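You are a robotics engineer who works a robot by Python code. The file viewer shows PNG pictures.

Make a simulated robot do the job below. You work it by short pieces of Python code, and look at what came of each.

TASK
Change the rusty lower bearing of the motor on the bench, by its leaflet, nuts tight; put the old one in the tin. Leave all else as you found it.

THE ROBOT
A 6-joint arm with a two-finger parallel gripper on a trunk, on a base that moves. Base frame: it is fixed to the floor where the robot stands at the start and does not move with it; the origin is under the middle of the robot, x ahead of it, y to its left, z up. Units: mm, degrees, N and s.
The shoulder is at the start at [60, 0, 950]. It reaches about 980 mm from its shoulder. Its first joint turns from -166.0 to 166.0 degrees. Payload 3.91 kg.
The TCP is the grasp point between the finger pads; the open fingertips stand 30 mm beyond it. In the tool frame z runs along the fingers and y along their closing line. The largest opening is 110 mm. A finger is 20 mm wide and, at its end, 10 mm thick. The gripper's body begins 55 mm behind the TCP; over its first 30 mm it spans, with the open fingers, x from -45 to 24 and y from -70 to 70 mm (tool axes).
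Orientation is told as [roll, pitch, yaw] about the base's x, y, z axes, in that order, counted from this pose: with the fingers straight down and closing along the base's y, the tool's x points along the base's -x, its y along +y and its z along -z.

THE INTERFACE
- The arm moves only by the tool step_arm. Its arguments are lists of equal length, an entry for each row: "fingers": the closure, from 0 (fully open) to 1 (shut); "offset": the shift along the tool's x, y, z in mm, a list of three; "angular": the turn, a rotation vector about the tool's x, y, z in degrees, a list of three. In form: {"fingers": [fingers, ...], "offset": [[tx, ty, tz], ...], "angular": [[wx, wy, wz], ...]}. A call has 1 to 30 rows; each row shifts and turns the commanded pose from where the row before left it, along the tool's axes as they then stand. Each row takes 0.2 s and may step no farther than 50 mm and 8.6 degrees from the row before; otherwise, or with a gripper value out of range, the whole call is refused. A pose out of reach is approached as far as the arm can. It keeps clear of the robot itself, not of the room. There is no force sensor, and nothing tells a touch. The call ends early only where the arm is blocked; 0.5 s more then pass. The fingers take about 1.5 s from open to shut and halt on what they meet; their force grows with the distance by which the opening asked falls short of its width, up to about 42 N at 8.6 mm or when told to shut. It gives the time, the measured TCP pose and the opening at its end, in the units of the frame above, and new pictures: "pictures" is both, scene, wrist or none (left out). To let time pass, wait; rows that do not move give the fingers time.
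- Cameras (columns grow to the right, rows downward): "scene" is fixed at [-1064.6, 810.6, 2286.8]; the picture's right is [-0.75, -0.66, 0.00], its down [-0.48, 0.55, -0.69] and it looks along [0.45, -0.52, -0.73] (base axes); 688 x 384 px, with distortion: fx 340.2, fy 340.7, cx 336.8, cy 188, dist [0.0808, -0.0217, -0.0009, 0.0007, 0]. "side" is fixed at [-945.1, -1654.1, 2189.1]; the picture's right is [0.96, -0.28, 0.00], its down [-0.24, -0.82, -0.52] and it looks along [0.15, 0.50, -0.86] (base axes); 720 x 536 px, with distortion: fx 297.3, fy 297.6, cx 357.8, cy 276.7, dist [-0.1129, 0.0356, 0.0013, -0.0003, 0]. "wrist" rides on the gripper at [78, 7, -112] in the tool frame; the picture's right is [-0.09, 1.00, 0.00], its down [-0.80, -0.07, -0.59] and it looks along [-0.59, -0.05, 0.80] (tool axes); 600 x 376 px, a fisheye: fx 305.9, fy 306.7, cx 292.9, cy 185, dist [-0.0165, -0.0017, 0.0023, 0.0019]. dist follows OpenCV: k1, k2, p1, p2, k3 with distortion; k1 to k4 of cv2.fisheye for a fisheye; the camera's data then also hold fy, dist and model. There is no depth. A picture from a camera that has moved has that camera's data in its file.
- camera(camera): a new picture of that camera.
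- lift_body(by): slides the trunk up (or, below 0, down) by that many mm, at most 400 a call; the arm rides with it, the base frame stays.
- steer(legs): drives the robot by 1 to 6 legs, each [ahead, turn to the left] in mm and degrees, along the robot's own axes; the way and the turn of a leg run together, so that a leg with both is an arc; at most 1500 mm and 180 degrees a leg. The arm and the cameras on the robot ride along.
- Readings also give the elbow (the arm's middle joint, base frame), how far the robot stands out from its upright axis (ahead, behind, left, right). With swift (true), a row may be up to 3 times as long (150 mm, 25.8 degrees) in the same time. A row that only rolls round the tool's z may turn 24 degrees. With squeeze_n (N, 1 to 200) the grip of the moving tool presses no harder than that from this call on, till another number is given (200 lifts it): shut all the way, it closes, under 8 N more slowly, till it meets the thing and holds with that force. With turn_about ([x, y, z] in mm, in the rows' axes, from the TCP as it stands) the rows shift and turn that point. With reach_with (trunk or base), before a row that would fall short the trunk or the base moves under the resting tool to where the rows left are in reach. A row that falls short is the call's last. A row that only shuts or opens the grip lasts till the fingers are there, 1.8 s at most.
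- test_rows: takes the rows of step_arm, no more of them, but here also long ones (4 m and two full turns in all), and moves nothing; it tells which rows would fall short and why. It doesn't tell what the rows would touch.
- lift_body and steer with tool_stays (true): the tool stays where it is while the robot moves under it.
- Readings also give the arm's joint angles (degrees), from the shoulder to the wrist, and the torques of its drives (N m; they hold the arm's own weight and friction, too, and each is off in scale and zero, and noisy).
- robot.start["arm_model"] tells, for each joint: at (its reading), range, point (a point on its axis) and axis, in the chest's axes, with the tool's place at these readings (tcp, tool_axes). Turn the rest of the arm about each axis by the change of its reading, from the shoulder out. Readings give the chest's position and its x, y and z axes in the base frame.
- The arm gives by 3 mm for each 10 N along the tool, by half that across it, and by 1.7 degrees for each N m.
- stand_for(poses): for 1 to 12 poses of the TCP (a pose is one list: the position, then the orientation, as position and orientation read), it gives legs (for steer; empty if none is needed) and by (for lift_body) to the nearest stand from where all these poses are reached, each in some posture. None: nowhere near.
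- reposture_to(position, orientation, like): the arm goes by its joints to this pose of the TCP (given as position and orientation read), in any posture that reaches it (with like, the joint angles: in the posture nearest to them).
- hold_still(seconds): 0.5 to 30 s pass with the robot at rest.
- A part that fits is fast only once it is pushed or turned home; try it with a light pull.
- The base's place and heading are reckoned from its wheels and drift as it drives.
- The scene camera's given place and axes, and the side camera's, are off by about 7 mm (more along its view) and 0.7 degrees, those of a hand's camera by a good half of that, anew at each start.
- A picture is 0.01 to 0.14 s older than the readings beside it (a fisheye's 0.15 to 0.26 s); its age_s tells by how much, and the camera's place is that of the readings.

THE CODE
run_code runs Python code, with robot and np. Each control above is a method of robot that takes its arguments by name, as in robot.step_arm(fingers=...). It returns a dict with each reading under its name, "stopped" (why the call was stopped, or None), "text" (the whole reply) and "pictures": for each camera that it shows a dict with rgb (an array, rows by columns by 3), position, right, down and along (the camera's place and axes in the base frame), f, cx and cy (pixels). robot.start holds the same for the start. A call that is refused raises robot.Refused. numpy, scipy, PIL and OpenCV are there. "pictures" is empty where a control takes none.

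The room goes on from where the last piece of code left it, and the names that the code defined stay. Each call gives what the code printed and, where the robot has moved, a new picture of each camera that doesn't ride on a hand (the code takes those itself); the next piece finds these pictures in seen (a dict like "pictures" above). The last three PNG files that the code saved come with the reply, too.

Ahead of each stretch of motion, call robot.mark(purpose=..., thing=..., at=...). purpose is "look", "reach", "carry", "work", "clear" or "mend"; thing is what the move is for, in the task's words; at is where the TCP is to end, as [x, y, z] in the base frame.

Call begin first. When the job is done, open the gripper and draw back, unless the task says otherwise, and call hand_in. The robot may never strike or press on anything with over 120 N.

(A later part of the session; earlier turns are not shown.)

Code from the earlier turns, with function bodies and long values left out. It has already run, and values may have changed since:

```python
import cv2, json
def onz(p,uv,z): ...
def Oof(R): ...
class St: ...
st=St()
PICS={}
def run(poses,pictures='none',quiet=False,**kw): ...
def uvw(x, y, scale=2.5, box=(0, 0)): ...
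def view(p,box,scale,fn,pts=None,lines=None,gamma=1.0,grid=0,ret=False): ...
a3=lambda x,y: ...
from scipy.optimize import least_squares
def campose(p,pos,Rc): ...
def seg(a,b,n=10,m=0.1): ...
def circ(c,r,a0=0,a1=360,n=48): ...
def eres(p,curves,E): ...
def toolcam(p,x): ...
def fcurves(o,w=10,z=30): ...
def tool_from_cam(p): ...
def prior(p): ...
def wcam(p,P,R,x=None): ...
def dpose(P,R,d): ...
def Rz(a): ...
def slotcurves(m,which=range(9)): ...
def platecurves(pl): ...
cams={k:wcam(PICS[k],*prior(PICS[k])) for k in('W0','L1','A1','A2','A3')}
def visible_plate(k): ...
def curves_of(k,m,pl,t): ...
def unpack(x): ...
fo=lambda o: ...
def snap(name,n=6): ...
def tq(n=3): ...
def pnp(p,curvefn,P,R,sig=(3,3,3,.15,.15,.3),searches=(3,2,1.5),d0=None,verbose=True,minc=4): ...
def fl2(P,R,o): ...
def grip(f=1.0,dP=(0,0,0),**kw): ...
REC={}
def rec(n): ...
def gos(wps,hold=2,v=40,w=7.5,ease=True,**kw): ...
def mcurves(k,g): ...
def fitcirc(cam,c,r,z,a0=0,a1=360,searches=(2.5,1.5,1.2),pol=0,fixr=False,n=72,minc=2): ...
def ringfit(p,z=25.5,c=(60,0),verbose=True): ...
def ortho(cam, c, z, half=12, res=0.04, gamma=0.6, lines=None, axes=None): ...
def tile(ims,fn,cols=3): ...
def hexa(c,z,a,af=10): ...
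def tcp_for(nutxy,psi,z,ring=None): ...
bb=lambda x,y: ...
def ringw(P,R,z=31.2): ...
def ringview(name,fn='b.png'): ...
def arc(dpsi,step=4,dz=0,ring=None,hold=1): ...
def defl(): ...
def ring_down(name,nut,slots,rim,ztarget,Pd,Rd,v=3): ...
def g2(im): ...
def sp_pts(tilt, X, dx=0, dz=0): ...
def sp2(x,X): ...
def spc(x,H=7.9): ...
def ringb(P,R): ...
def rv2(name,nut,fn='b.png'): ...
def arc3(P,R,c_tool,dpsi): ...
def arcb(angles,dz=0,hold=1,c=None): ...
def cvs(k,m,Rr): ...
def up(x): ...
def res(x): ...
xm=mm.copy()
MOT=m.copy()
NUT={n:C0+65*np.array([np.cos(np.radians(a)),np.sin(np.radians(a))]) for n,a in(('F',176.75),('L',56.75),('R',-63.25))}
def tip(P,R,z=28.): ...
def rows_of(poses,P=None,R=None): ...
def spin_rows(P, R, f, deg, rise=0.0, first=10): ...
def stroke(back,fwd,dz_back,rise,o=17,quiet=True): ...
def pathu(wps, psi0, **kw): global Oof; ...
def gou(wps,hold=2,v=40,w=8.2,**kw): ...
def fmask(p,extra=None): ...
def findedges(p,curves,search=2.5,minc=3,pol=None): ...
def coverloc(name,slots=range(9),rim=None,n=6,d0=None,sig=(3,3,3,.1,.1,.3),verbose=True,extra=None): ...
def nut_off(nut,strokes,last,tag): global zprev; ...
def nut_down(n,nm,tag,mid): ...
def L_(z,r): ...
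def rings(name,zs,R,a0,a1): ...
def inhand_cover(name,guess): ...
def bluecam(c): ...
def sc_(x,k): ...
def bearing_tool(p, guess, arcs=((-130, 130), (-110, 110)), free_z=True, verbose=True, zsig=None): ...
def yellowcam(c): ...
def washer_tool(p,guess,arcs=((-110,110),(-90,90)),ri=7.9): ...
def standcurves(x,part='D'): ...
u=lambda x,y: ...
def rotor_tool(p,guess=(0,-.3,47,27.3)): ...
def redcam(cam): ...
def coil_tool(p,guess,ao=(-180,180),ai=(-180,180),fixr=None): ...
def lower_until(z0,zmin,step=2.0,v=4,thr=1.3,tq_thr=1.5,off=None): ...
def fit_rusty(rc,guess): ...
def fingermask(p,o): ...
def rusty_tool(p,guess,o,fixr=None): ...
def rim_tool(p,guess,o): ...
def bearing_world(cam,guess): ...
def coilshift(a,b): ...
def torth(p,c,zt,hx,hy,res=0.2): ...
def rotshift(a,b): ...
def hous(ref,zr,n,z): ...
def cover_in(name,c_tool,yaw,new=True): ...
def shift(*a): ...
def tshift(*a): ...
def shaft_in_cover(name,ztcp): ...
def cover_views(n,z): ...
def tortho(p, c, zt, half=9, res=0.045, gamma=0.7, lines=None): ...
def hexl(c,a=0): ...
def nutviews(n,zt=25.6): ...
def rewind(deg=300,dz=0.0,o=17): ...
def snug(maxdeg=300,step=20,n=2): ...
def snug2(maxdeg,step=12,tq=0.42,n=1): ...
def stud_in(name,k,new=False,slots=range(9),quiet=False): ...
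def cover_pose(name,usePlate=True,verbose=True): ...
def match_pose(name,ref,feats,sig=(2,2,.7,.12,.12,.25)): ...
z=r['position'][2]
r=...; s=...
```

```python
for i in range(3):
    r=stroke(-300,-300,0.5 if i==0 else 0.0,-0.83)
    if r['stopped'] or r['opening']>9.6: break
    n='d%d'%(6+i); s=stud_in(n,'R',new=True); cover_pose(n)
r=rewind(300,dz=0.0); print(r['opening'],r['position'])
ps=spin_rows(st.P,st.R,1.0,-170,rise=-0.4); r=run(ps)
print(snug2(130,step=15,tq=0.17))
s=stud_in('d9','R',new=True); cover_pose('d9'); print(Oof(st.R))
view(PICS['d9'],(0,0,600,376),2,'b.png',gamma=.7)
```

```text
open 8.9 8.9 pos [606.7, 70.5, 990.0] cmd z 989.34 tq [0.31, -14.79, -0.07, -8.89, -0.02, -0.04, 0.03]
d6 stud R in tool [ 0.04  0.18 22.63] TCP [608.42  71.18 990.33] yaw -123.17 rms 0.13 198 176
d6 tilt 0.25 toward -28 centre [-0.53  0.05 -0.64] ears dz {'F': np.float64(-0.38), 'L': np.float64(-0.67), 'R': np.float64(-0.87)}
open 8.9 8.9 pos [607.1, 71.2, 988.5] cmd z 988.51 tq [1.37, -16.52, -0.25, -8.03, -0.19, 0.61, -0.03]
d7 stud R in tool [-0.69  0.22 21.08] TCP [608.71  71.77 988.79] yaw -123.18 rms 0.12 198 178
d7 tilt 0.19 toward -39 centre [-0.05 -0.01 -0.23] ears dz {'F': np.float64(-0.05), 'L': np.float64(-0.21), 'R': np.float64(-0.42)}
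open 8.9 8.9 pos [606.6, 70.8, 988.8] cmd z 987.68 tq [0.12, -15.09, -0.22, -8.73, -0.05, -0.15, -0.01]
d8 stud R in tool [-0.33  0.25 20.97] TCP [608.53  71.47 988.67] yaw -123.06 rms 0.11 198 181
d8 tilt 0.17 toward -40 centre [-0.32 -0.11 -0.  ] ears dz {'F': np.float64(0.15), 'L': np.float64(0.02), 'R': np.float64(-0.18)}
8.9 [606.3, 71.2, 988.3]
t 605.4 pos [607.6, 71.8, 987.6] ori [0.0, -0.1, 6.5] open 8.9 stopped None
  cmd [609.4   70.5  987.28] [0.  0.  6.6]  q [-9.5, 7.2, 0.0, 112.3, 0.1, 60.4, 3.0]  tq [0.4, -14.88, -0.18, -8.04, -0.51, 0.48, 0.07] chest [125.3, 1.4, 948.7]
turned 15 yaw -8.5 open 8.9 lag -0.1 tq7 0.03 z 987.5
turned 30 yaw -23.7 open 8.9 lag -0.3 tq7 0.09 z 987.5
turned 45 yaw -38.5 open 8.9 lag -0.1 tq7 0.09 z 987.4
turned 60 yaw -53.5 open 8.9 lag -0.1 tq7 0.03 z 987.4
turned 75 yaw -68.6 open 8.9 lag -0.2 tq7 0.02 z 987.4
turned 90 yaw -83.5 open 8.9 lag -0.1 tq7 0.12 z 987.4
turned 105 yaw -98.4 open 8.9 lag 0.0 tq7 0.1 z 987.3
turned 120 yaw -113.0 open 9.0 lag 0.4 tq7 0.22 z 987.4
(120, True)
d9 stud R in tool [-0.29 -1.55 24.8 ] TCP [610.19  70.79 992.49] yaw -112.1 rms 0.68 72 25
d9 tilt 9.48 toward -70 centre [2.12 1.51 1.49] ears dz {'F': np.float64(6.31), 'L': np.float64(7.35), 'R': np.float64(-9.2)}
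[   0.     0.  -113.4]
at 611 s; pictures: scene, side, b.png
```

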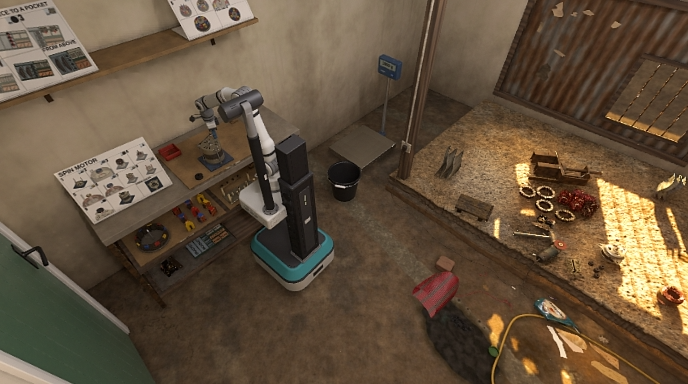

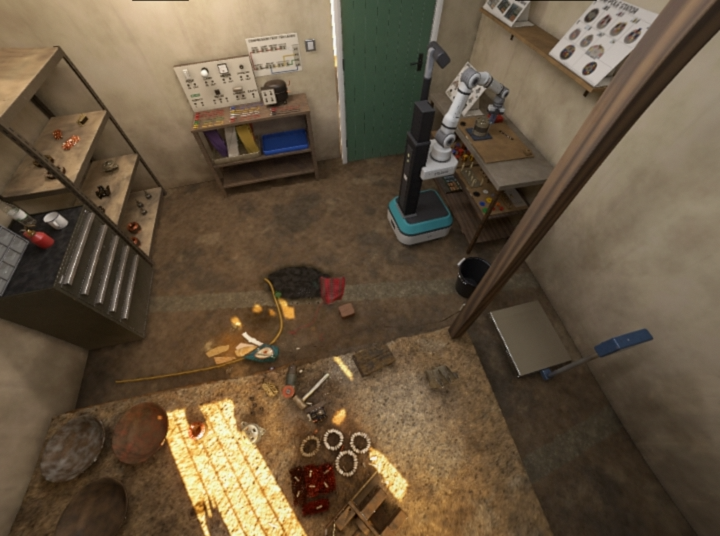

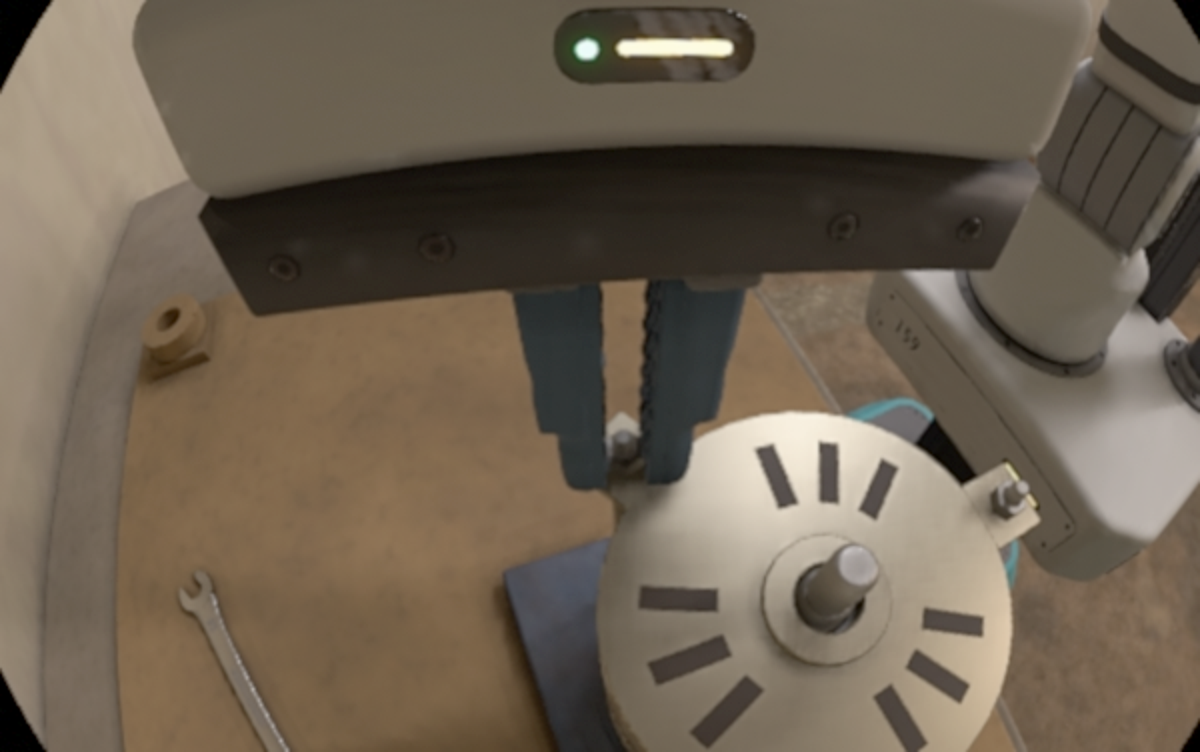

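```python
s=stud_in('d10','R',new=True); print(PICS['d10']['ori'],PICS['d10'].get('age_s'))
p=PICS['d10']
if True:
    P,R=prior(p); C=slotcurves(MOT); p['mask']=fmask(p)
    for dy in (-6,-3,0,3,6,9):
        Pd,Rd=pnp(p,C,P,Rz(dy)@R,sig=(3,3,1.0,.3,.3,3),verbose=False,searches=(4,3,2,1.5,1.2))
        cam=wcam(p,Pd,Rd); E=findedges(cam,C,search=1.5,minc=4); e=eres(cam,C,E); print(dy,Pd.round(2),Oof(Rd).round(2),round(np.std(e),2),len(e))
```

```text
d10 stud R in tool [-0.18 -1.36 24.3 ] TCP [609.97  70.76 992.  ] yaw -112.06 rms 0.68 72 24
[  -0.1   -0.1 -113. ] 0.228
-6 [610.96  71.09 988.71] [  -1.08    1.48 -117.32] 0.69 59
-3 [606.31  71.9  987.81] [   0.48    0.77 -117.26] 0.73 57
0 [604.08  76.77 991.98] [   8.65   -7.38 -109.21] 0.56 131
3 [608.4   71.63 987.67] [   0.14   -0.12 -108.08] 0.13 194
6 [608.4   71.62 987.66] [   0.13   -0.11 -108.08] 0.14 194
9 [611.81  68.17 979.88] [  -8.4     3.86 -107.13] 0.6 128
at 611 s; pictures: none, as the robot has not moved
```

```python
rec('nutR_snug'); NY={'R':-113.0}
robot.mark(purpose="clear",thing="right nut",at=[609.4,70.5,1006])
r=run([(st.P.copy(),st.R.copy(),fo(19))]*2,quiet=True)
r=gou([((609.4,70.5,1006),(0,0,-100),fo(19),10)],hold=0,quiet=True)
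robot.mark(purpose="reach",thing="front nut",at=[515.3,133.2,987.6])
r=gou([((556,80,1010),(0,0,-55),fo(19),20),((518,128,1008),(0,0,-10),fo(19),20),((515.3,133.2,1000),(0,0,-3),fo(19),6),((515.3,133.2,987.7),(0,0,-3),fo(18),5)],hold=2)
p=snap('e1'); tile([nutviews('e1',26.3)],'a.png')
robot.mark(purpose="work",thing="front nut",at=[515.3,133.2,987.5])
r=grip(1.0)
if r['opening']<9.4:
    r=run(spin_rows(st.P,st.R,1.0,-60,rise=-0.15)); print(snug2(82,step=12,tq=0.2))
```

```text
t 617.1 pos [512.8, 133.4, 990.0] ori [0.2, -0.1, -2.9] open 17.8 stopped None
  cmd [515.3 133.2 987.7] [ 0.  0. -3.]  q [-22.0, -3.0, 0.0, 123.9, 0.1, 58.9, 24.9]  tq [0.4, -10.59, -0.3, -8.83, 0.04, 0.07, 0.06] chest [125.0, 1.2, 948.6]
t 617.9 pos [512.9, 133.4, 989.8] ori [0.2, -0.1, -2.9] open 8.9 stopped None
  cmd [515.3 133.2 987.7] [ 0.  0. -3.]  q [-22.0, -3.0, 0.0, 123.9, 0.1, 58.9, 24.9]  tq [-0.43, -9.64, -0.23, -8.59, -0.04, 0.19, 0.04] chest [125.1, 1.2, 948.6]
t 619.1 pos [513.1, 133.7, 989.7] ori [0.0, -0.1, -62.8] open 8.9 stopped None
  cmd [515.3  133.2  987.55] [  0.   0. -63.]  q [-22.2, -2.9, 0.0, 123.8, -0.1, 59.1, 85.2]  tq [-0.19, -9.7, -0.19, -8.6, 0.08, 0.14, 0.04] chest [125.1, 1.2, 948.7]
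turned 12 yaw -74.8 open 8.9 lag 0.2 tq7 0.01 z 989.6
turned 24 yaw -86.8 open 8.9 lag 0.2 tq7 0.13 z 989.6
turned 36 yaw -98.9 open 8.9 lag 0.1 tq7 0.16 z 990.2
turned 48 yaw -110.7 open 8.9 lag 0.3 tq7 0.2 z 990.2
turned 60 yaw -122.4 open 9.1 lag 0.6 tq7 0.3 z 990.1
(60, True)
at 622 s; pictures: scene, side, a.png
```

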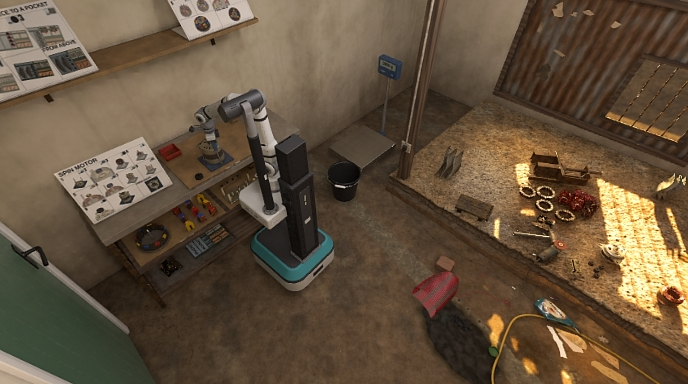

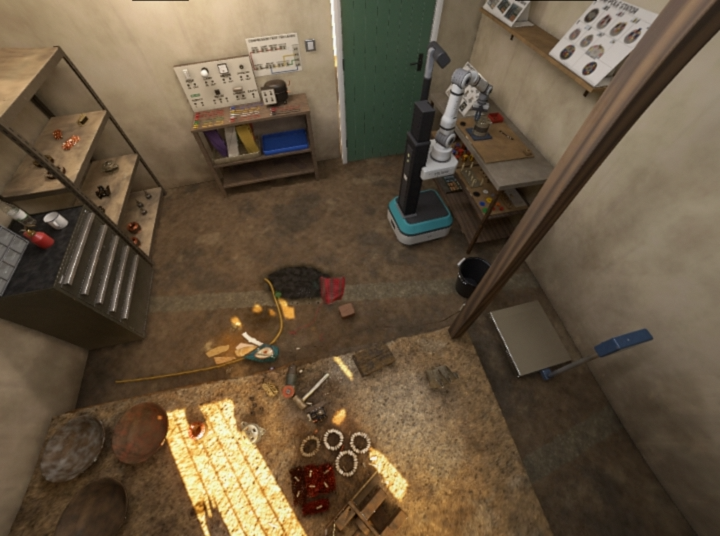

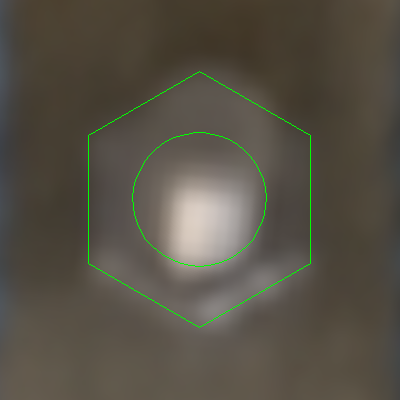

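```python
rec('nutF_snug'); NY['F']=-120.5
robot.mark(purpose="clear",thing="front nut",at=[515.3,133.2,1006])
r=run([(st.P.copy(),st.R.copy(),fo(19))]*3,quiet=True); s=stud_in('e2','F',new=True); cover_pose('e2')
r=gou([((515.3,133.2,1006),(0,0,-110),fo(19),10)],hold=0,quiet=True)
robot.mark(purpose="reach",thing="left nut",at=[615.8,183.5,987.6])
r=gou([((560,182,1010),(0,0,-68),fo(19),20),((612,184,1008),(0,0,-26),fo(19),20),((615.8,183.5,1000),(0,0,-20),fo(19),6),((615.8,183.5,987.6),(0,0,-20),fo(18),5)],hold=2)
p=snap('e3'); tile([nutviews('e2',26.8),nutviews('e3',26.3)],'a.png')
robot.mark(purpose="work",thing="left nut",at=[615.8,183.5,987.5])
r=grip(1.0)
if r['opening']<9.4:
    r=run(spin_rows(st.P,st.R,1.0,-48,rise=-0.1)); print(snug2(78,step=12,tq=0.22))
```

```text
e2 stud F in tool [-0.2   1.23 20.72] TCP [513.49 133.71 988.42] yaw -122.82 rms 0.11 198 185
e2 tilt 0.18 toward -122 centre [ 0.01 -0.25  0.53] ears dz {'F': np.float64(0.43), 'L': np.float64(0.73), 'R': np.float64(0.42)}
t 627.9 pos [613.2, 183.3, 988.2] ori [-0.1, -0.2, -19.6] open 18.4 stopped None
  cmd [615.8 183.5 987.6] [  0.   0. -20.]  q [-23.2, 12.0, 0.0, 105.8, -0.2, 62.0, 43.1]  tq [0.28, -17.28, -0.29, -9.3, 0.02, 0.15, 0.04] chest [125.2, 1.2, 948.6]
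t 628.5 pos [613.4, 183.6, 988.2] ori [0.0, -0.3, -19.6] open 8.9 stopped None
  cmd [615.8 183.5 987.6] [  0.   0. -20.]  q [-23.2, 12.0, 0.0, 105.8, -0.1, 61.9, 43.1]  tq [0.88, -17.65, -0.35, -8.14, -0.22, 0.14, 0.03] chest [125.1, 1.3, 948.7]
t 629.7 pos [614.8, 183.5, 989.2] ori [0.3, 0.1, -68.3] open 8.9 stopped None
  cmd [615.8 183.5 987.5] [  0.   0. -68.]  q [-23.1, 12.0, 0.0, 105.8, 0.2, 61.9, 91.3]  tq [0.93, -16.94, -0.09, -7.81, -0.26, 0.92, -0.02] chest [125.3, 1.4, 948.6]
turned 12 yaw -80.2 open 8.9 lag -0.2 tq7 0.05 z 989.2
turned 24 yaw -92.1 open 8.9 lag -0.1 tq7 0.12 z 989.2
turned 36 yaw -103.6 open 8.9 lag 0.4 tq7 0.17 z 989.2
turned 48 yaw -115.6 open 9.0 lag 0.4 tq7 0.19 z 989.1
turned 60 yaw -127.6 open 9.7 lag 0.4 tq7 0.14 z 989.1
(60, True)
at 632 s; pictures: scene, side, a.png
```

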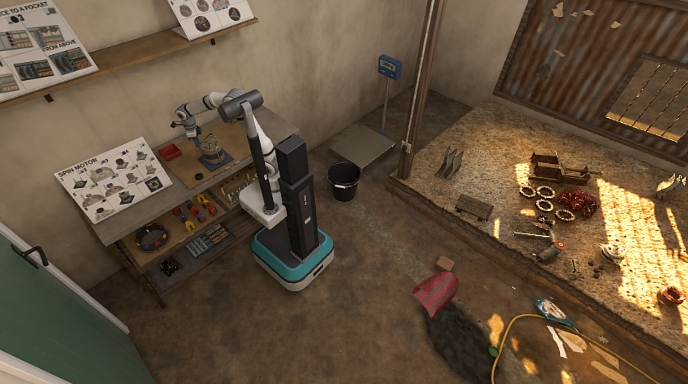

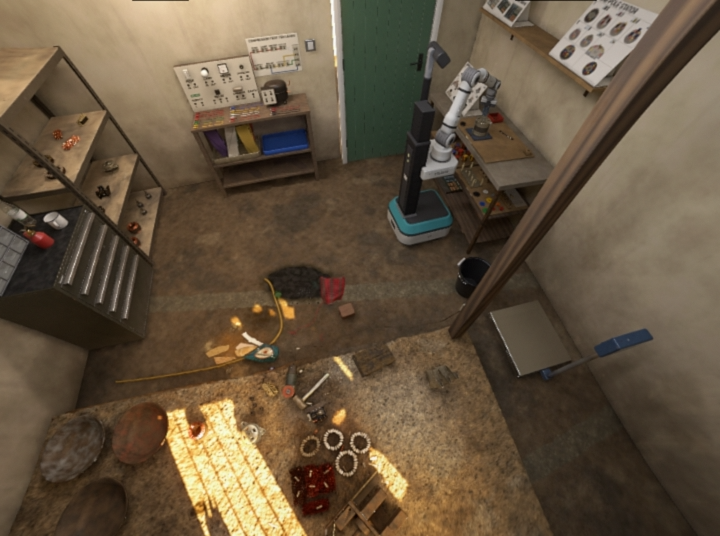

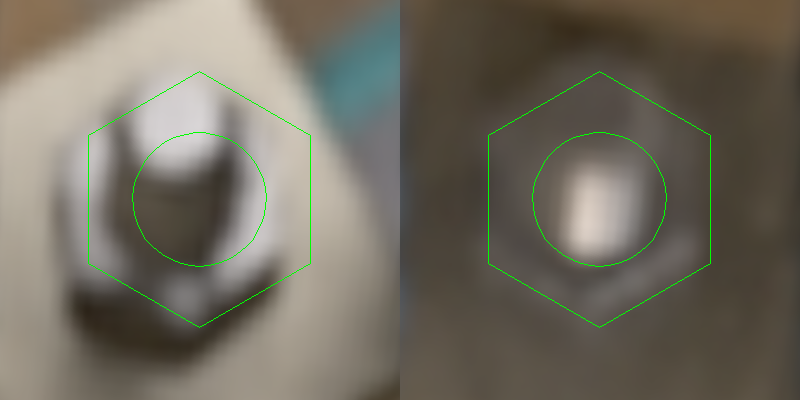

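```python
rec('nutL_snug')
robot.mark(purpose="clear",thing="left nut",at=[615.8,183.5,1008])
r=run([(st.P.copy(),st.R.copy(),fo(20))]*3,quiet=True); s=stud_in('e4','L',new=True)
r=gou([((615.8,183.5,1008),(0,0,-120),fo(22),12)],hold=0,quiet=True)
robot.mark(purpose="reach",thing="spanner",at=[795.1,57.6,862.7])
r=gou([((720,130,1000),(0,0,-92),fo(28),36),((790,61,935),(0,0,-73),fo(28),36),((795.1,57.6,885),(0,0,-71.1),fo(28),20)],hold=3)
p=snap('f1')
for n in ['C1','C2','D1','D2','D3','D4','D5','E1','E2','E3','E4','F1','F2','F3','F4','F5','F6','F7','F8','F9','F10','G1','G2','H1','H2','H3']: print(n,PICS[n]['cmdP'],Oof(PICS[n]['cmdR']).round(1),PICS[n]['opening'])
print(REC['spanner_home'],REC['spanner_rel'])
tile([nutviews('e4',26.8)],'b.png'); view(p,(0,0,600,376),2,'a.png',gamma=.7)
```

```text
e4 stud L in tool [ 1.04  1.08 20.35] TCP [613.4  183.34 988.04] yaw -127.87 rms 0.0 4 4
t 637.4 pos [792.6, 57.3, 886.3] ori [0.2, -0.2, -71.5] open 27.3 stopped None
  cmd [795.1  57.6 885. ] [  0.    0.  -71.1]  q [-5.4, 37.1, 0.0, 83.3, -0.2, 59.5, 76.9]  tq [0.32, -27.74, -0.13, -8.52, 0.1, 0.0, 0.09] chest [125.2, 1.2, 948.6]
C1 [793.  59. 900.] [  0.    0.  -72.5] 34.8
C2 [795.1  57.6 862.7] [  0.    0.  -71.1] 9.4
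D1 [ 595.85   21.87 1000.  ] [   0.     0.  -123.4] 9.4
D2 [576.28  20.37 992.07] [   0.     0.  -123.4] 9.4
D3 [576.13  19.92 985.77] [   0.     0.  -123.4] 9.4
D4 [590.1   13.12 986.37] [   0.     0.  -108.4] 9.4
D5 [635.52  16.34 986.67] [  0.    0.  -63.4] 9.4
E1 [675.07 178.52 998.8 ] [ 0.   0.  -3.4] 9.4
E2 [676.65 178.22 992.55] [ 0.   0.  -3.4] 9.4
E3 [676.78 178.91 986.52] [ 0.   0.  -3.4] 9.4
E4 [661.92 221.96 986.82] [ 0.   0.  41.6] 9.4
F1 [519.84 191.28 998.6 ] [ 0.   0.  86.6] 9.4
F2 [518.53 193.06 993.42] [ 0.   0.  86.6] 9.4
F3 [518.59 192.82 987.08] [ 0.   0.  86.6] 9.5
F4 [475.54 177.96 987.38] [  0.    0.  131.6] 9.5
F5 [ 481.54  196.96 1000.38] [  0.   0. 124.] 9.5
F6 [490.57 184.51 995.36] [  2.   -6.  116.4] 9.5
F7 [490.07 184.56 991.86] [  2.   -6.  116.4] 9.5
F8 [490.27 185.46 991.26] [  2.   -6.  116.4] 9.5
F9 [490.37 185.46 988.06] [  2.   -6.  116.4] 9.5
F10 [461.55 153.4  988.56] [  2.   -6.  161.4] 9.5
G1 [793.57  61.18 875.96] [  2.   -6.  -71.3] 9.5
G2 [793.57  61.18 863.16] [  2.   -6.  -71.3] 25.5
H1 [ 609.18   70.2  1003.2 ] [   0.     0.  -123.4] 24.6
H2 [608.93  70.3  986.81] [   0.     0.  -123.4] 9.3
H3 [608.93  70.3  988.41] [  0.    0.  176.6] 9.3
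{'P': array([795.1,  57.6, 862.7]), 'R': array([[-0.32,  0.95,  0.  ],
       [ 0.95,  0.32,  0.  ],
       [ 0.  ,  0.  , -1.  ]]), 'meas': array([794.2,  57.7, 863.9]), 'ori': array([  0. ,   0.1, -70.9]), 'o': 9.4} {'P': array([793.57,  61.18, 863.16]), 'R': array([[-0.32,  0.95,  0.07],
       [ 0.94,  0.32, -0.09],
       [-0.1 ,  0.03, -0.99]]), 'meas': array([794. ,  61.8, 864.1]), 'ori': array([  2.1,  -6.2, -71. ]), 'o': 25.5}
at 637 s; pictures: scene, side, b.png, a.png
```

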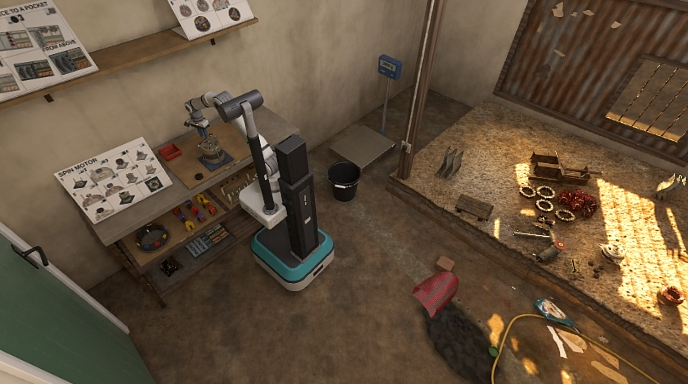

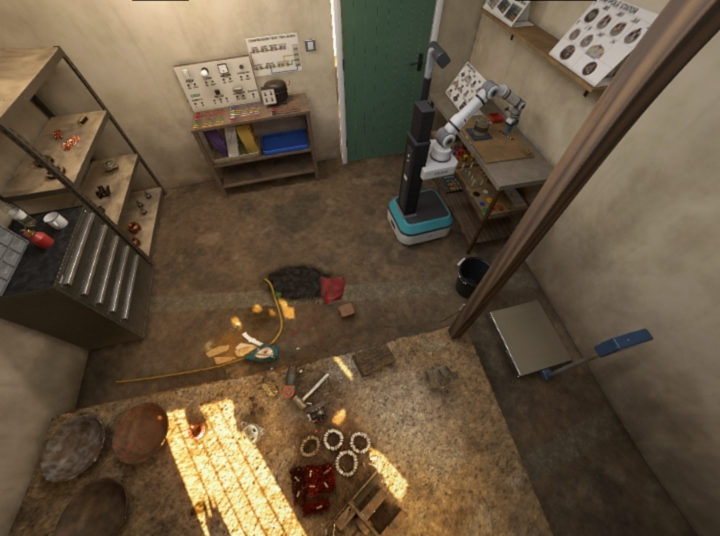

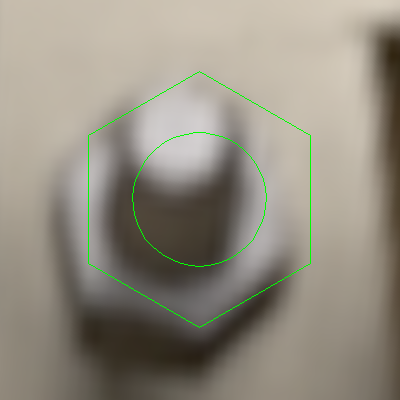

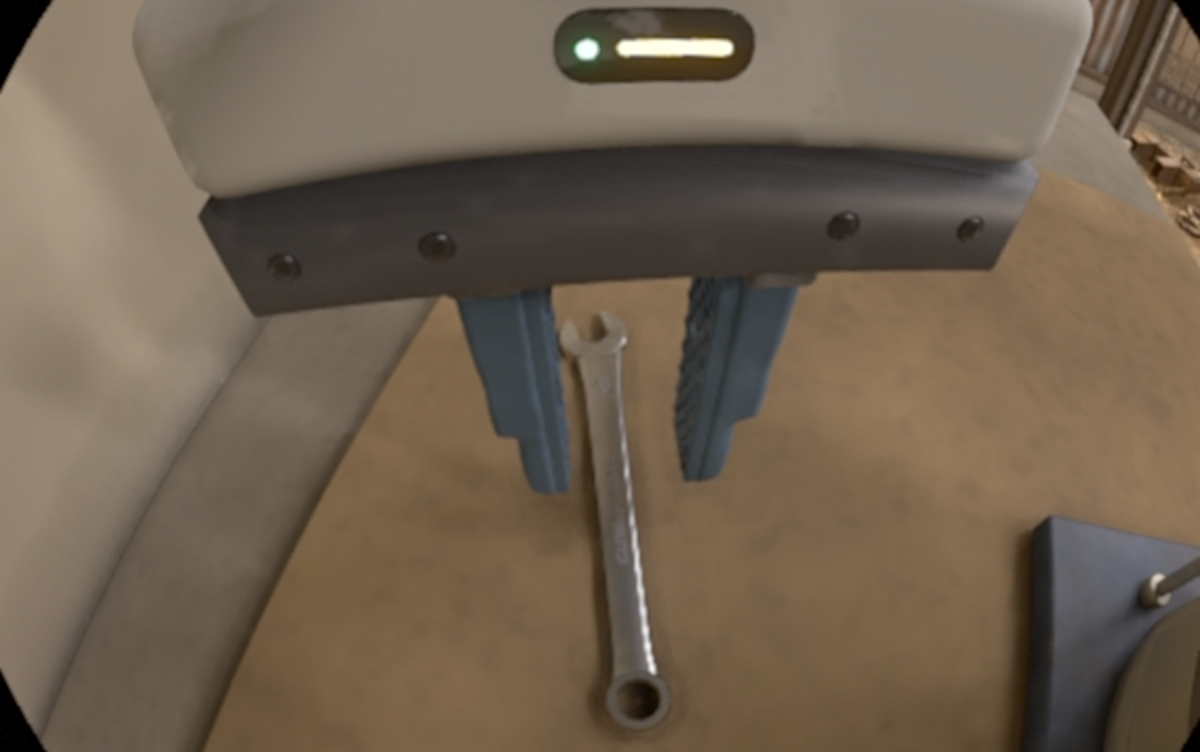

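```python
p=PICS['f1']; zt=885.9-840.1; tc=toolcam(p,xm)
g=onz(tc,uvw(637,700,2,(0,0,600,376)),zt); print(g)
xi,xo=ringfit(p,zt,g[:2])
# shank centre line
zs=885.9-837.5; S=[]
for x in (-40,-30,-20,-10,0,10,20,30,40):
    im=torth(p,(x,1.5),zs,2,11,0.1).mean(0); gr=np.gradient(cv2.GaussianBlur(im[None],(0,0),3)[0]); ys=np.arange(-11,11.01,.1)+1.5
    S.append(np.array(tortho(p,(x,1.5),zs,half=10,res=0.1)))
tile([tortho(p,(x,0),zs,half=22,res=0.1,lines=[np.array([[x-22,0,0],[x+22,0,0]]),np.array([[x-22,5,0],[x+22,5,0]]),np.array([[x-22,-5,0],[x+22,-5,0]])]) for x in (-40,0,44)],'a.png',3)
print('C2',end=' '); ringfit(PICS['C2'],23.4,(59.5,0))
```

```text
[61.62  1.86 45.8 ]
inner [61.34  1.58  5.4 ] 0.1691152681824903 outer [61.32  1.75  7.7 ] 0.16459445453078386
6 0.03826324629985835 3.016962415541037
12 0.03540804421287591 -0.6998149619349223
C2 inner [60.05 -0.13  5.42] 0.14423264288695556 outer [59.99  0.05  7.78] 0.2173727807029523
6 0.025822407253128316 6.589363101953811
12 0.05797418576311881 -0.344109673764655
at 637 s; pictures: a.png
```

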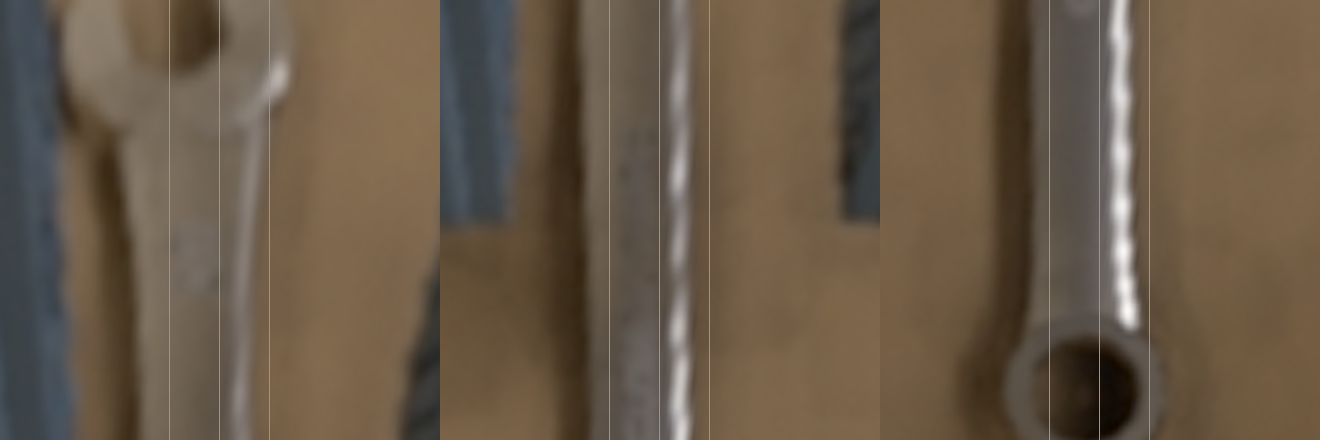

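```python
r=gou([((796.9,59.5,872),(0,0,-70.8),fo(25),8),((796.9,59.5,862.5),(0,0,-70.8),fo(24),5)],hold=1)
r=grip(1.0); r=run([(st.P,st.R,1.0)]*2); rec('spanner_on2'); p=snap('f2')
xi,xo=ringfit(p,23.4,(60,0)); print('mark',shift('C2','f2',(298,135,324,195)),'ring',shift('C2','f2',(300,335,350,376)))
tile([view(PICS[n],(270,125,370,376),3.4,None,ret=True,gamma=.7) for n in ('C2','f2')],'a.png',2)
```

```text
t 638.7 pos [794.8, 60.4, 863.0] ori [0.0, 0.0, -71.1] open 24.7 stopped None
  cmd [796.9  59.5 862.5] [  0.    0.  -70.8]  q [-5.6, 38.9, 0.0, 83.9, -0.2, 57.1, 76.8]  tq [0.41, -27.78, -0.16, -8.2, 0.04, -0.03, 0.04] chest [125.3, 1.2, 948.6]
t 639.5 pos [795.3, 59.2, 862.7] ori [-0.1, -0.3, -70.6] open 9.5 stopped None
  cmd [796.9  59.5 862.5] [  0.    0.  -70.8]  q [-5.6, 38.9, 0.0, 83.8, -0.2, 57.2, 76.3]  tq [0.45, -27.67, -0.41, -8.57, -0.01, 0.01, 0.06] chest [125.2, 1.2, 948.6]
t 640.0 pos [795.3, 59.2, 862.7] ori [-0.1, -0.3, -70.6] open 9.5 stopped None
  cmd [796.9  59.5 862.5] [  0.    0.  -70.8]  q [-5.6, 38.9, 0.0, 83.8, -0.2, 57.2, 76.3]  tq [0.31, -28.07, -0.24, -8.8, 0.04, 0.03, 0.04] chest [125.2, 1.2, 948.6]
inner [60.38 -0.11  5.42] 0.13940793693829695 outer [60.33  0.09  7.77] 0.19897008583383582
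6 0.004433188551566566 -21.810431630679634
12 0.041803095681719166 -1.2202336615535865
mark (array([0.14, 0.36], dtype=float32), 0.97) ring (array([0.02, 0.69], dtype=float32), 0.997)
at 640 s; pictures: scene, side, a.png
```

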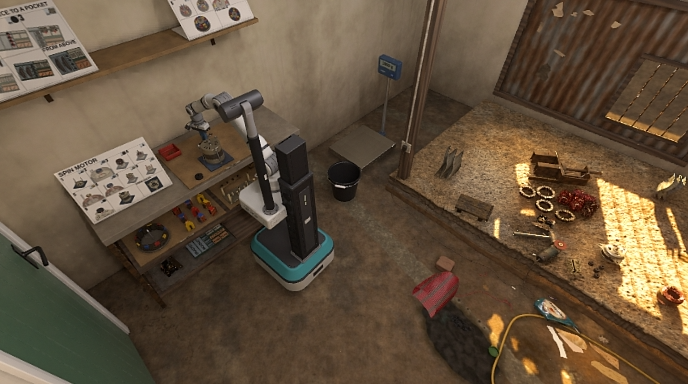

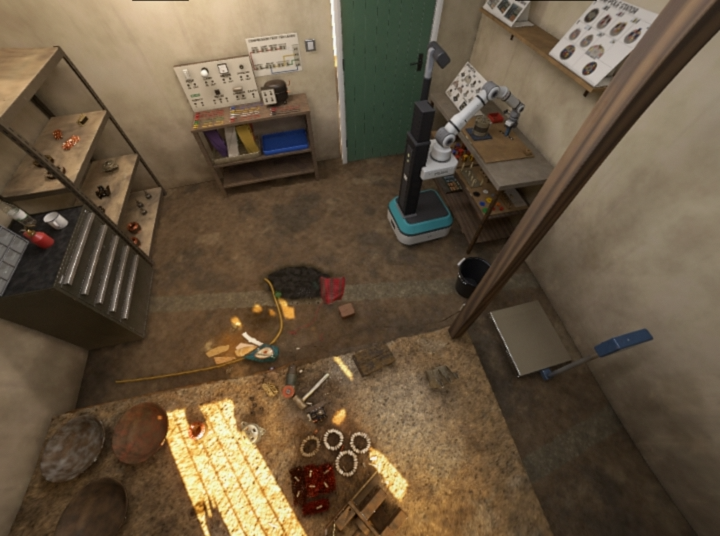

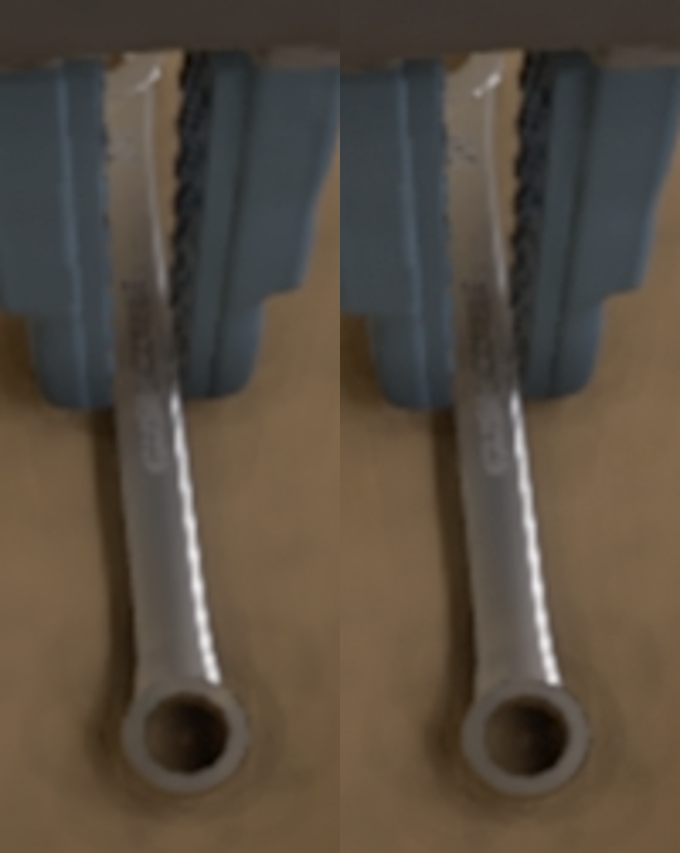

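```python
def hexw(cam,c,z,a): return ortho(cam,c,z,half=9,res=0.045,gamma=.7,lines=[hexa(c,0,a)])
def hexfit(cam,c,z,a0,sides=range(6)):
    cam=dict(cam); cam.pop('mask',None); cam.pop('_f',None)
    def cf(x):
        H=hexa(x[:2],z,x[2],10.0); return [seg(H[i],H[i+1],7,.18) for i in sides]
    x=np.array([c[0],c[1],a0],float)
    for sr in (1.8,1.2,1.0):
        E=findedges(cam,cf(x),search=sr,minc=3)
        f=least_squares(lambda x:eres(cam,cf(x),E)/.3,x,loss='soft_l1'); x=f.x
    return x.round(2),round(np.std(f.fun)*.3,2),len(f.fun)
ims=[]
for n,k,a in (('e2','F',-120.5),('e4','L',-114.5)):
    for z in (961.3,): print(n,hexfit(cams[n],NUT[k],z,a))
    ims.append(hexw(cams[n],NUT[k][:2],961.3,a)); ims.append(ortho(cams[n],NUT[k][:2],961.3,half=9,res=.045,gamma=.7))
tile(ims,'a.png',2)
```

```text
e2 (array([ 514.4 ,  132.61, -121.14]), np.float64(0.43), 34)
e4 (array([ 614.28,  183.14, -109.77]), np.float64(0.34), 37)
at 640 s; pictures: a.png
```

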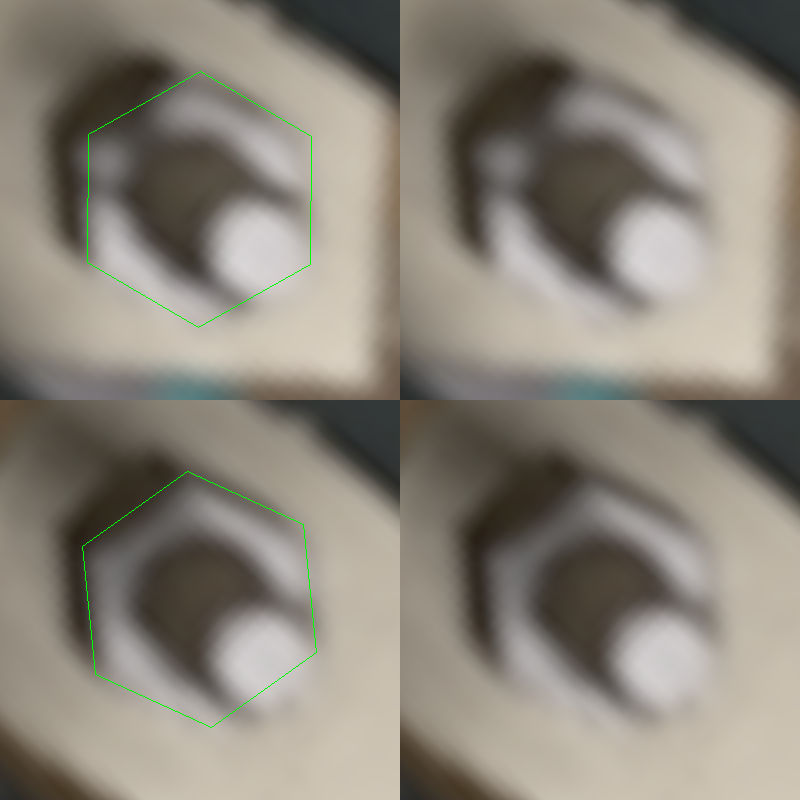

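```python
RING=np.array([60.35,-0.05]); OFF=np.array([-1.3,0.4])
Pf=tcp_for(NUT['F'][:2]-OFF,179,1003.0); print(Pf)
robot.mark(purpose="carry",thing="spanner",at=[Pf[0],Pf[1],988.5])
r=gou([((796.9,59.5,890),None,1.0,14),((785,72,965),(0,0,-48),1.0,26),((700,160,1022),(0,0,30),1.0,26),((560,215,1022),(0,0,115),1.0,26),((470,165,1016),(0,0,168),1.0,22),((Pf[0],Pf[1]+14,1003),(0,0,179),1.0,10)],hold=3)
p=snap('f3'); xi,xo=ringfit(p,23.4,(60.3,0)); print('mark',shift('f2','f3',(298,135,324,195)))
view(p,(250,290,400,376),7,'a.png',gamma=.7)
```

```text
[ 455.38  133.43 1003.  ]
t 648.4 pos [451.9, 148.1, 1002.6] ori [0.1, 0.1, 178.8] open 9.5 stopped None
  cmd [ 455.38  147.43 1003.  ] [  0.   0. 179.]  q [-29.0, -10.9, 0.0, 129.2, -0.1, 61.7, -149.7]  tq [0.19, -6.74, -0.11, -9.15, 0.06, 0.04, 0.07] chest [125.1, 1.2, 948.6]
inner [61.09 -0.01  5.03] 0.3882410210109131 outer [60.48 -0.01  8.19] 0.6903446365094046
6 0.07932526452974326 -15.719685767533312
12 0.04013810346383143 1.3969088751531624
mark (array([-0.3 , -0.98], dtype=float32), 0.66)
at 648 s; pictures: scene, side, a.png
```

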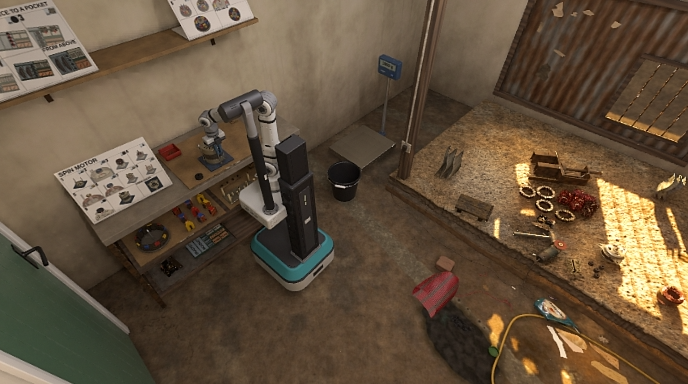

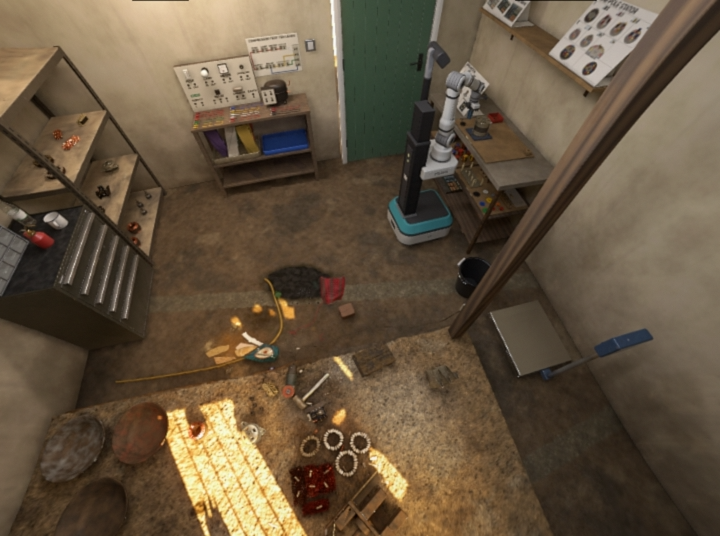

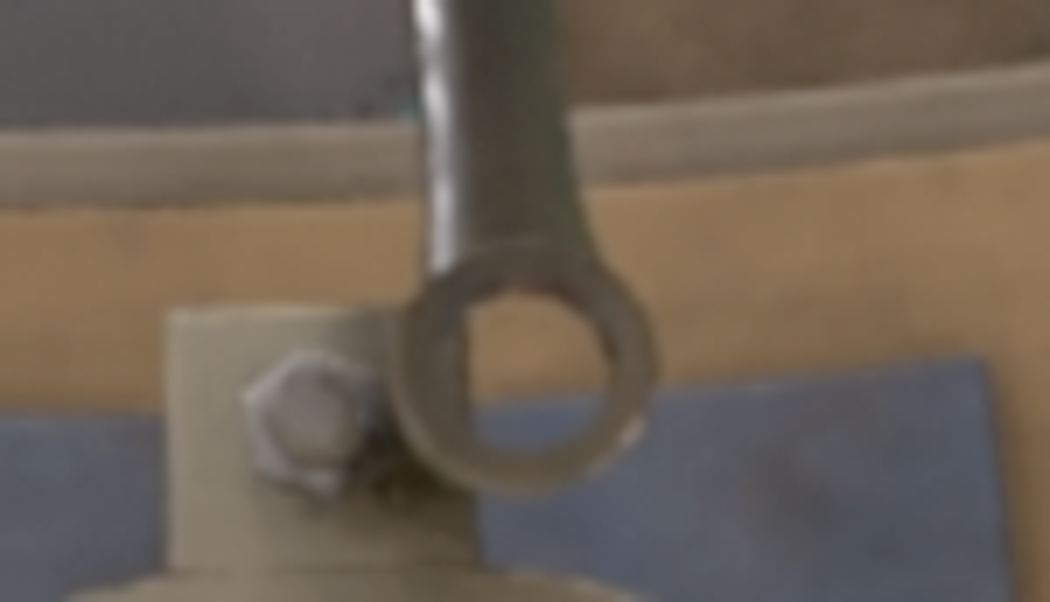

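```python
def nut_tool(n,ztcp,guess,a0=0):
    p=PICS[n]; tc=toolcam(p,xm); tc.pop('mask',None); tc.pop('_f',None)
    x,rms,m=hexfit(tc,guess,ztcp-961.0,a0); s,e,_=fitcirc(tc,x[:2],2.9,ztcp-964.5,searches=(1.8,1.2,1.0),n=37)
    print(n,'hex',x,rms,m,'stud',s.round(2),round(e,2))
    return x,s,[tortho(p,x[:2],ztcp-961.0,lines=[hexl(x[:2],x[2])]),tortho(p,x[:2],ztcp-961.0),tortho(p,x[:2],ztcp-967.7,lines=[circ([*x[:2],0],2.1)])]
tc=toolcam(PICS['f3'],xm); g=onz(tc,uvw(315,425,7,(250,290,400,376)),42); print(g)
x,s,ims=nut_tool('f3',1003.0,g[:2])
ims+=[tortho(PICS[n],RING,23.4,lines=[circ([*RING,0],5.4),circ([*RING,0],7.77)]) for n in ('f2','f3')]
tile(ims,'a.png',3)
```

```text
[61.29 13.39 42.  ]
f3 hex [60.87 12.88 -8.63] 0.22 35 stud [61.16 13.31  3.56] 0.35
at 648 s; pictures: a.png
```

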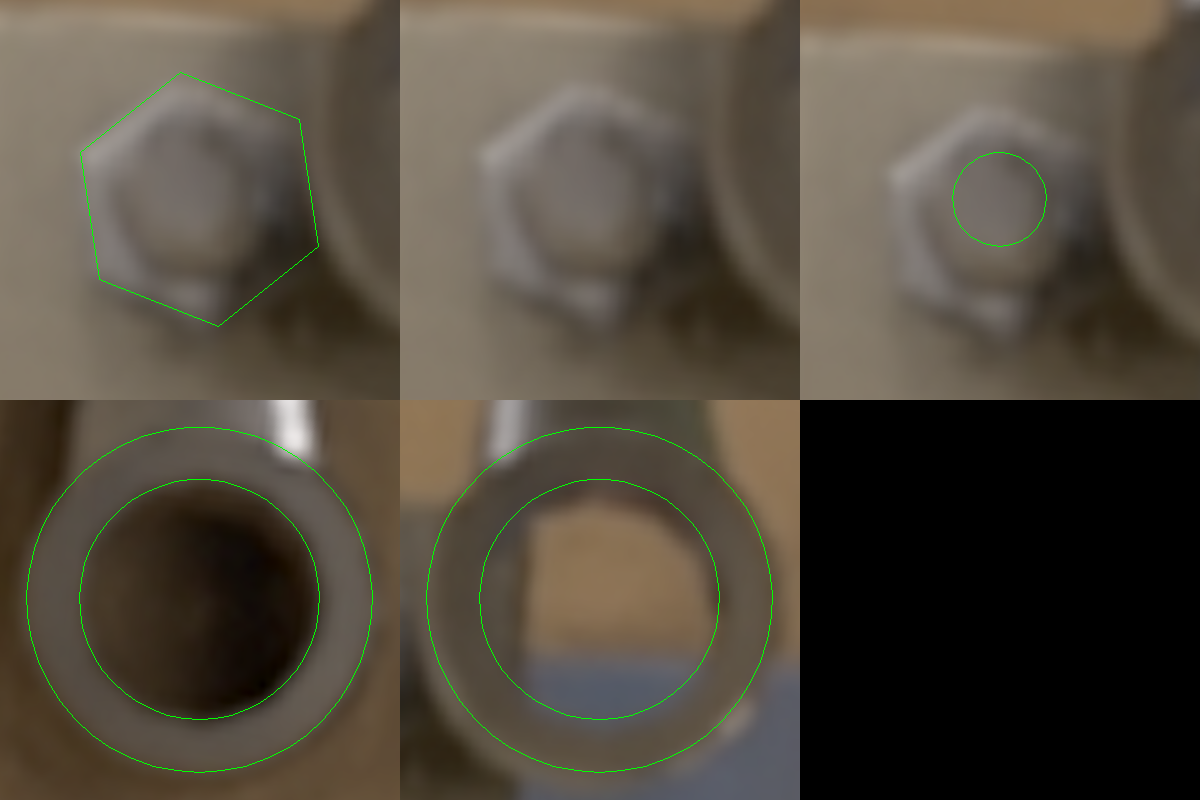

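```python
def align_pose(nut_t,dyaw,z):
    c=st.P+st.R@[nut_t[0],nut_t[1],0]; R2=Rz(dyaw)@st.R
    P=c-R2@[RING[0],RING[1],0]; P[2]=z; return P,R2
def yawnow(): 
    az=-st.last['joint angles'][0]; psi0=az-st.last['joint angles'][6]; o=Oof(st.R)[2]; return o+360*round((psi0-o)/360)
P,R2=align_pose((60.95,13.05),7.6,1002.5); y=yawnow()+7.6; print(P,y)
r=gou([(P,(0,0,y),1.0,5),((P[0],P[1],996.0),(0,0,y),1.0,2.5)],hold=2)
p=snap('f4'); z=r['position'][2]
def ringviews(n,z):
    p=PICS[n]
    return [tortho(p,RING,23.4,lines=[circ([*RING,0],5.4),circ([*RING,0],7.77)]),tortho(p,RING,z-961.0,lines=[hexl(RING)]),tortho(p,RING,z-967.7,lines=[circ([*RING,0],2.1)])]
tile(ringviews('f4',996.2)+[tortho(p,RING,996.2-961.0),tortho(p,RING,996.2-967.7)],'a.png',3)
```

```text
[ 456.15  126.33 1002.5 ] 186.6
t 650.7 pos [453.4, 127.1, 996.6] ori [-0.1, 0.1, -173.7] open 9.5 stopped None
  cmd [456.15 126.33 996.  ] [   0.     0.  -173.4]  q [-25.2, -11.9, 0.0, 131.0, 0.1, 60.7, -161.1]  tq [0.29, -6.78, 0.0, -9.03, 0.06, 0.02, 0.06] chest [125.1, 1.2, 948.6]
at 651 s; pictures: scene, side, a.png
```

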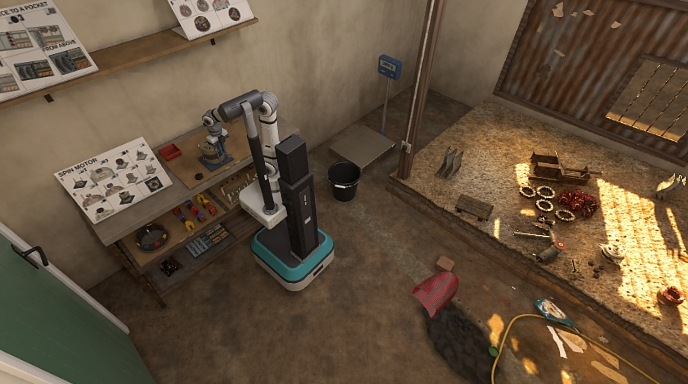

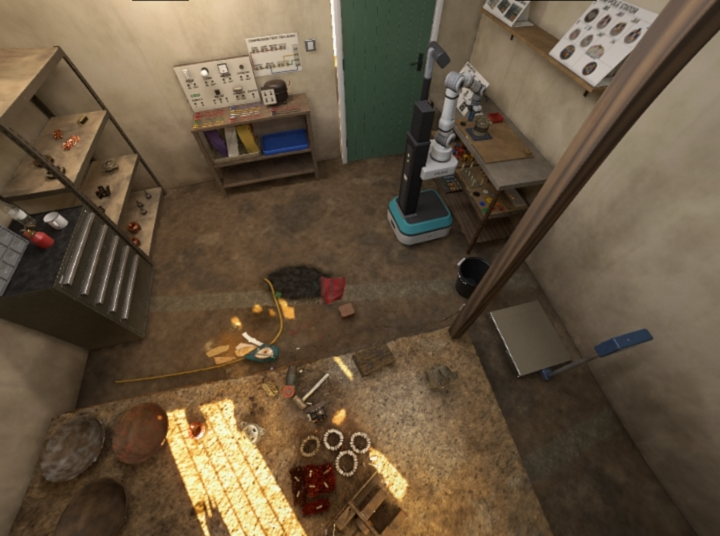

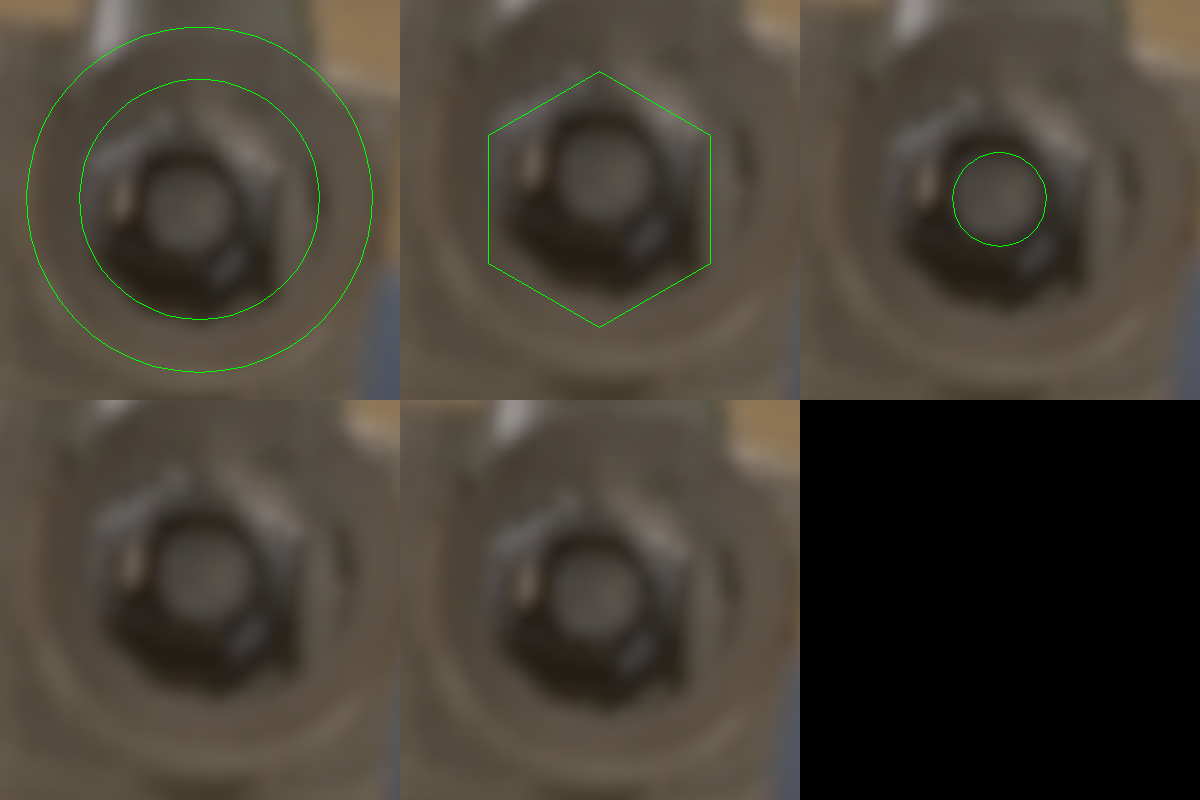

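```python
robot.mark(purpose="work",thing="front nut",at=[st.P[0],st.P[1],988.4])
CB=np.array([RING[0],RING[1],28.0])
def rock_down(seq,hold=2):
    P0,R0=st.P.copy(),st.R.copy(); ps=[]
    for a,z in seq:
        P,R=arc3(P0,R0,CB,a); P=P.copy(); P[2]=z; ps.append((P,R,1.0))
    return run(ps+[ps[-1]]*hold)
def pivot(a,b): print('mark',shift(a,b,(298,135,324,195)),'shank',shift(a,b,(300,215,330,290)),'ring',shift(a,b,(300,318,345,336)))
r=rock_down([(0,994.2),(0,992.8),(1.5,992.2),(-1.5,991.6),(1.5,991.0),(0,990.4)])
p=snap('f5'); pivot('f4','f5')
tile(ringviews('f5',r['position'][2])+ringviews('f4',996.2),'a.png',3)
tile([view(PICS[n],(270,125,370,376),3.4,None,ret=True,gamma=.7) for n in ('f4','f5')],'b.png',2)
```

```text
t 652.4 pos [453.4, 127.1, 991.4] ori [-0.1, 0.1, -173.6] open 9.5 stopped None
  cmd [456.15 126.33 990.4 ] [   0.     0.  -173.4]  q [-25.2, -11.6, 0.0, 131.7, 0.0, 59.7, -161.3]  tq [0.42, -6.65, -0.12, -8.92, 0.1, -0.4, 0.03] chest [125.0, 1.1, 948.6]
mark (array([-0.02, -0.01], dtype=float32), 0.999) shank (array([ 0.02, -0.02], dtype=float32), 0.999) ring (array([ 0.21, -1.1 ], dtype=float32), 0.881)
at 652 s; pictures: scene, side, a.png, b.png
```

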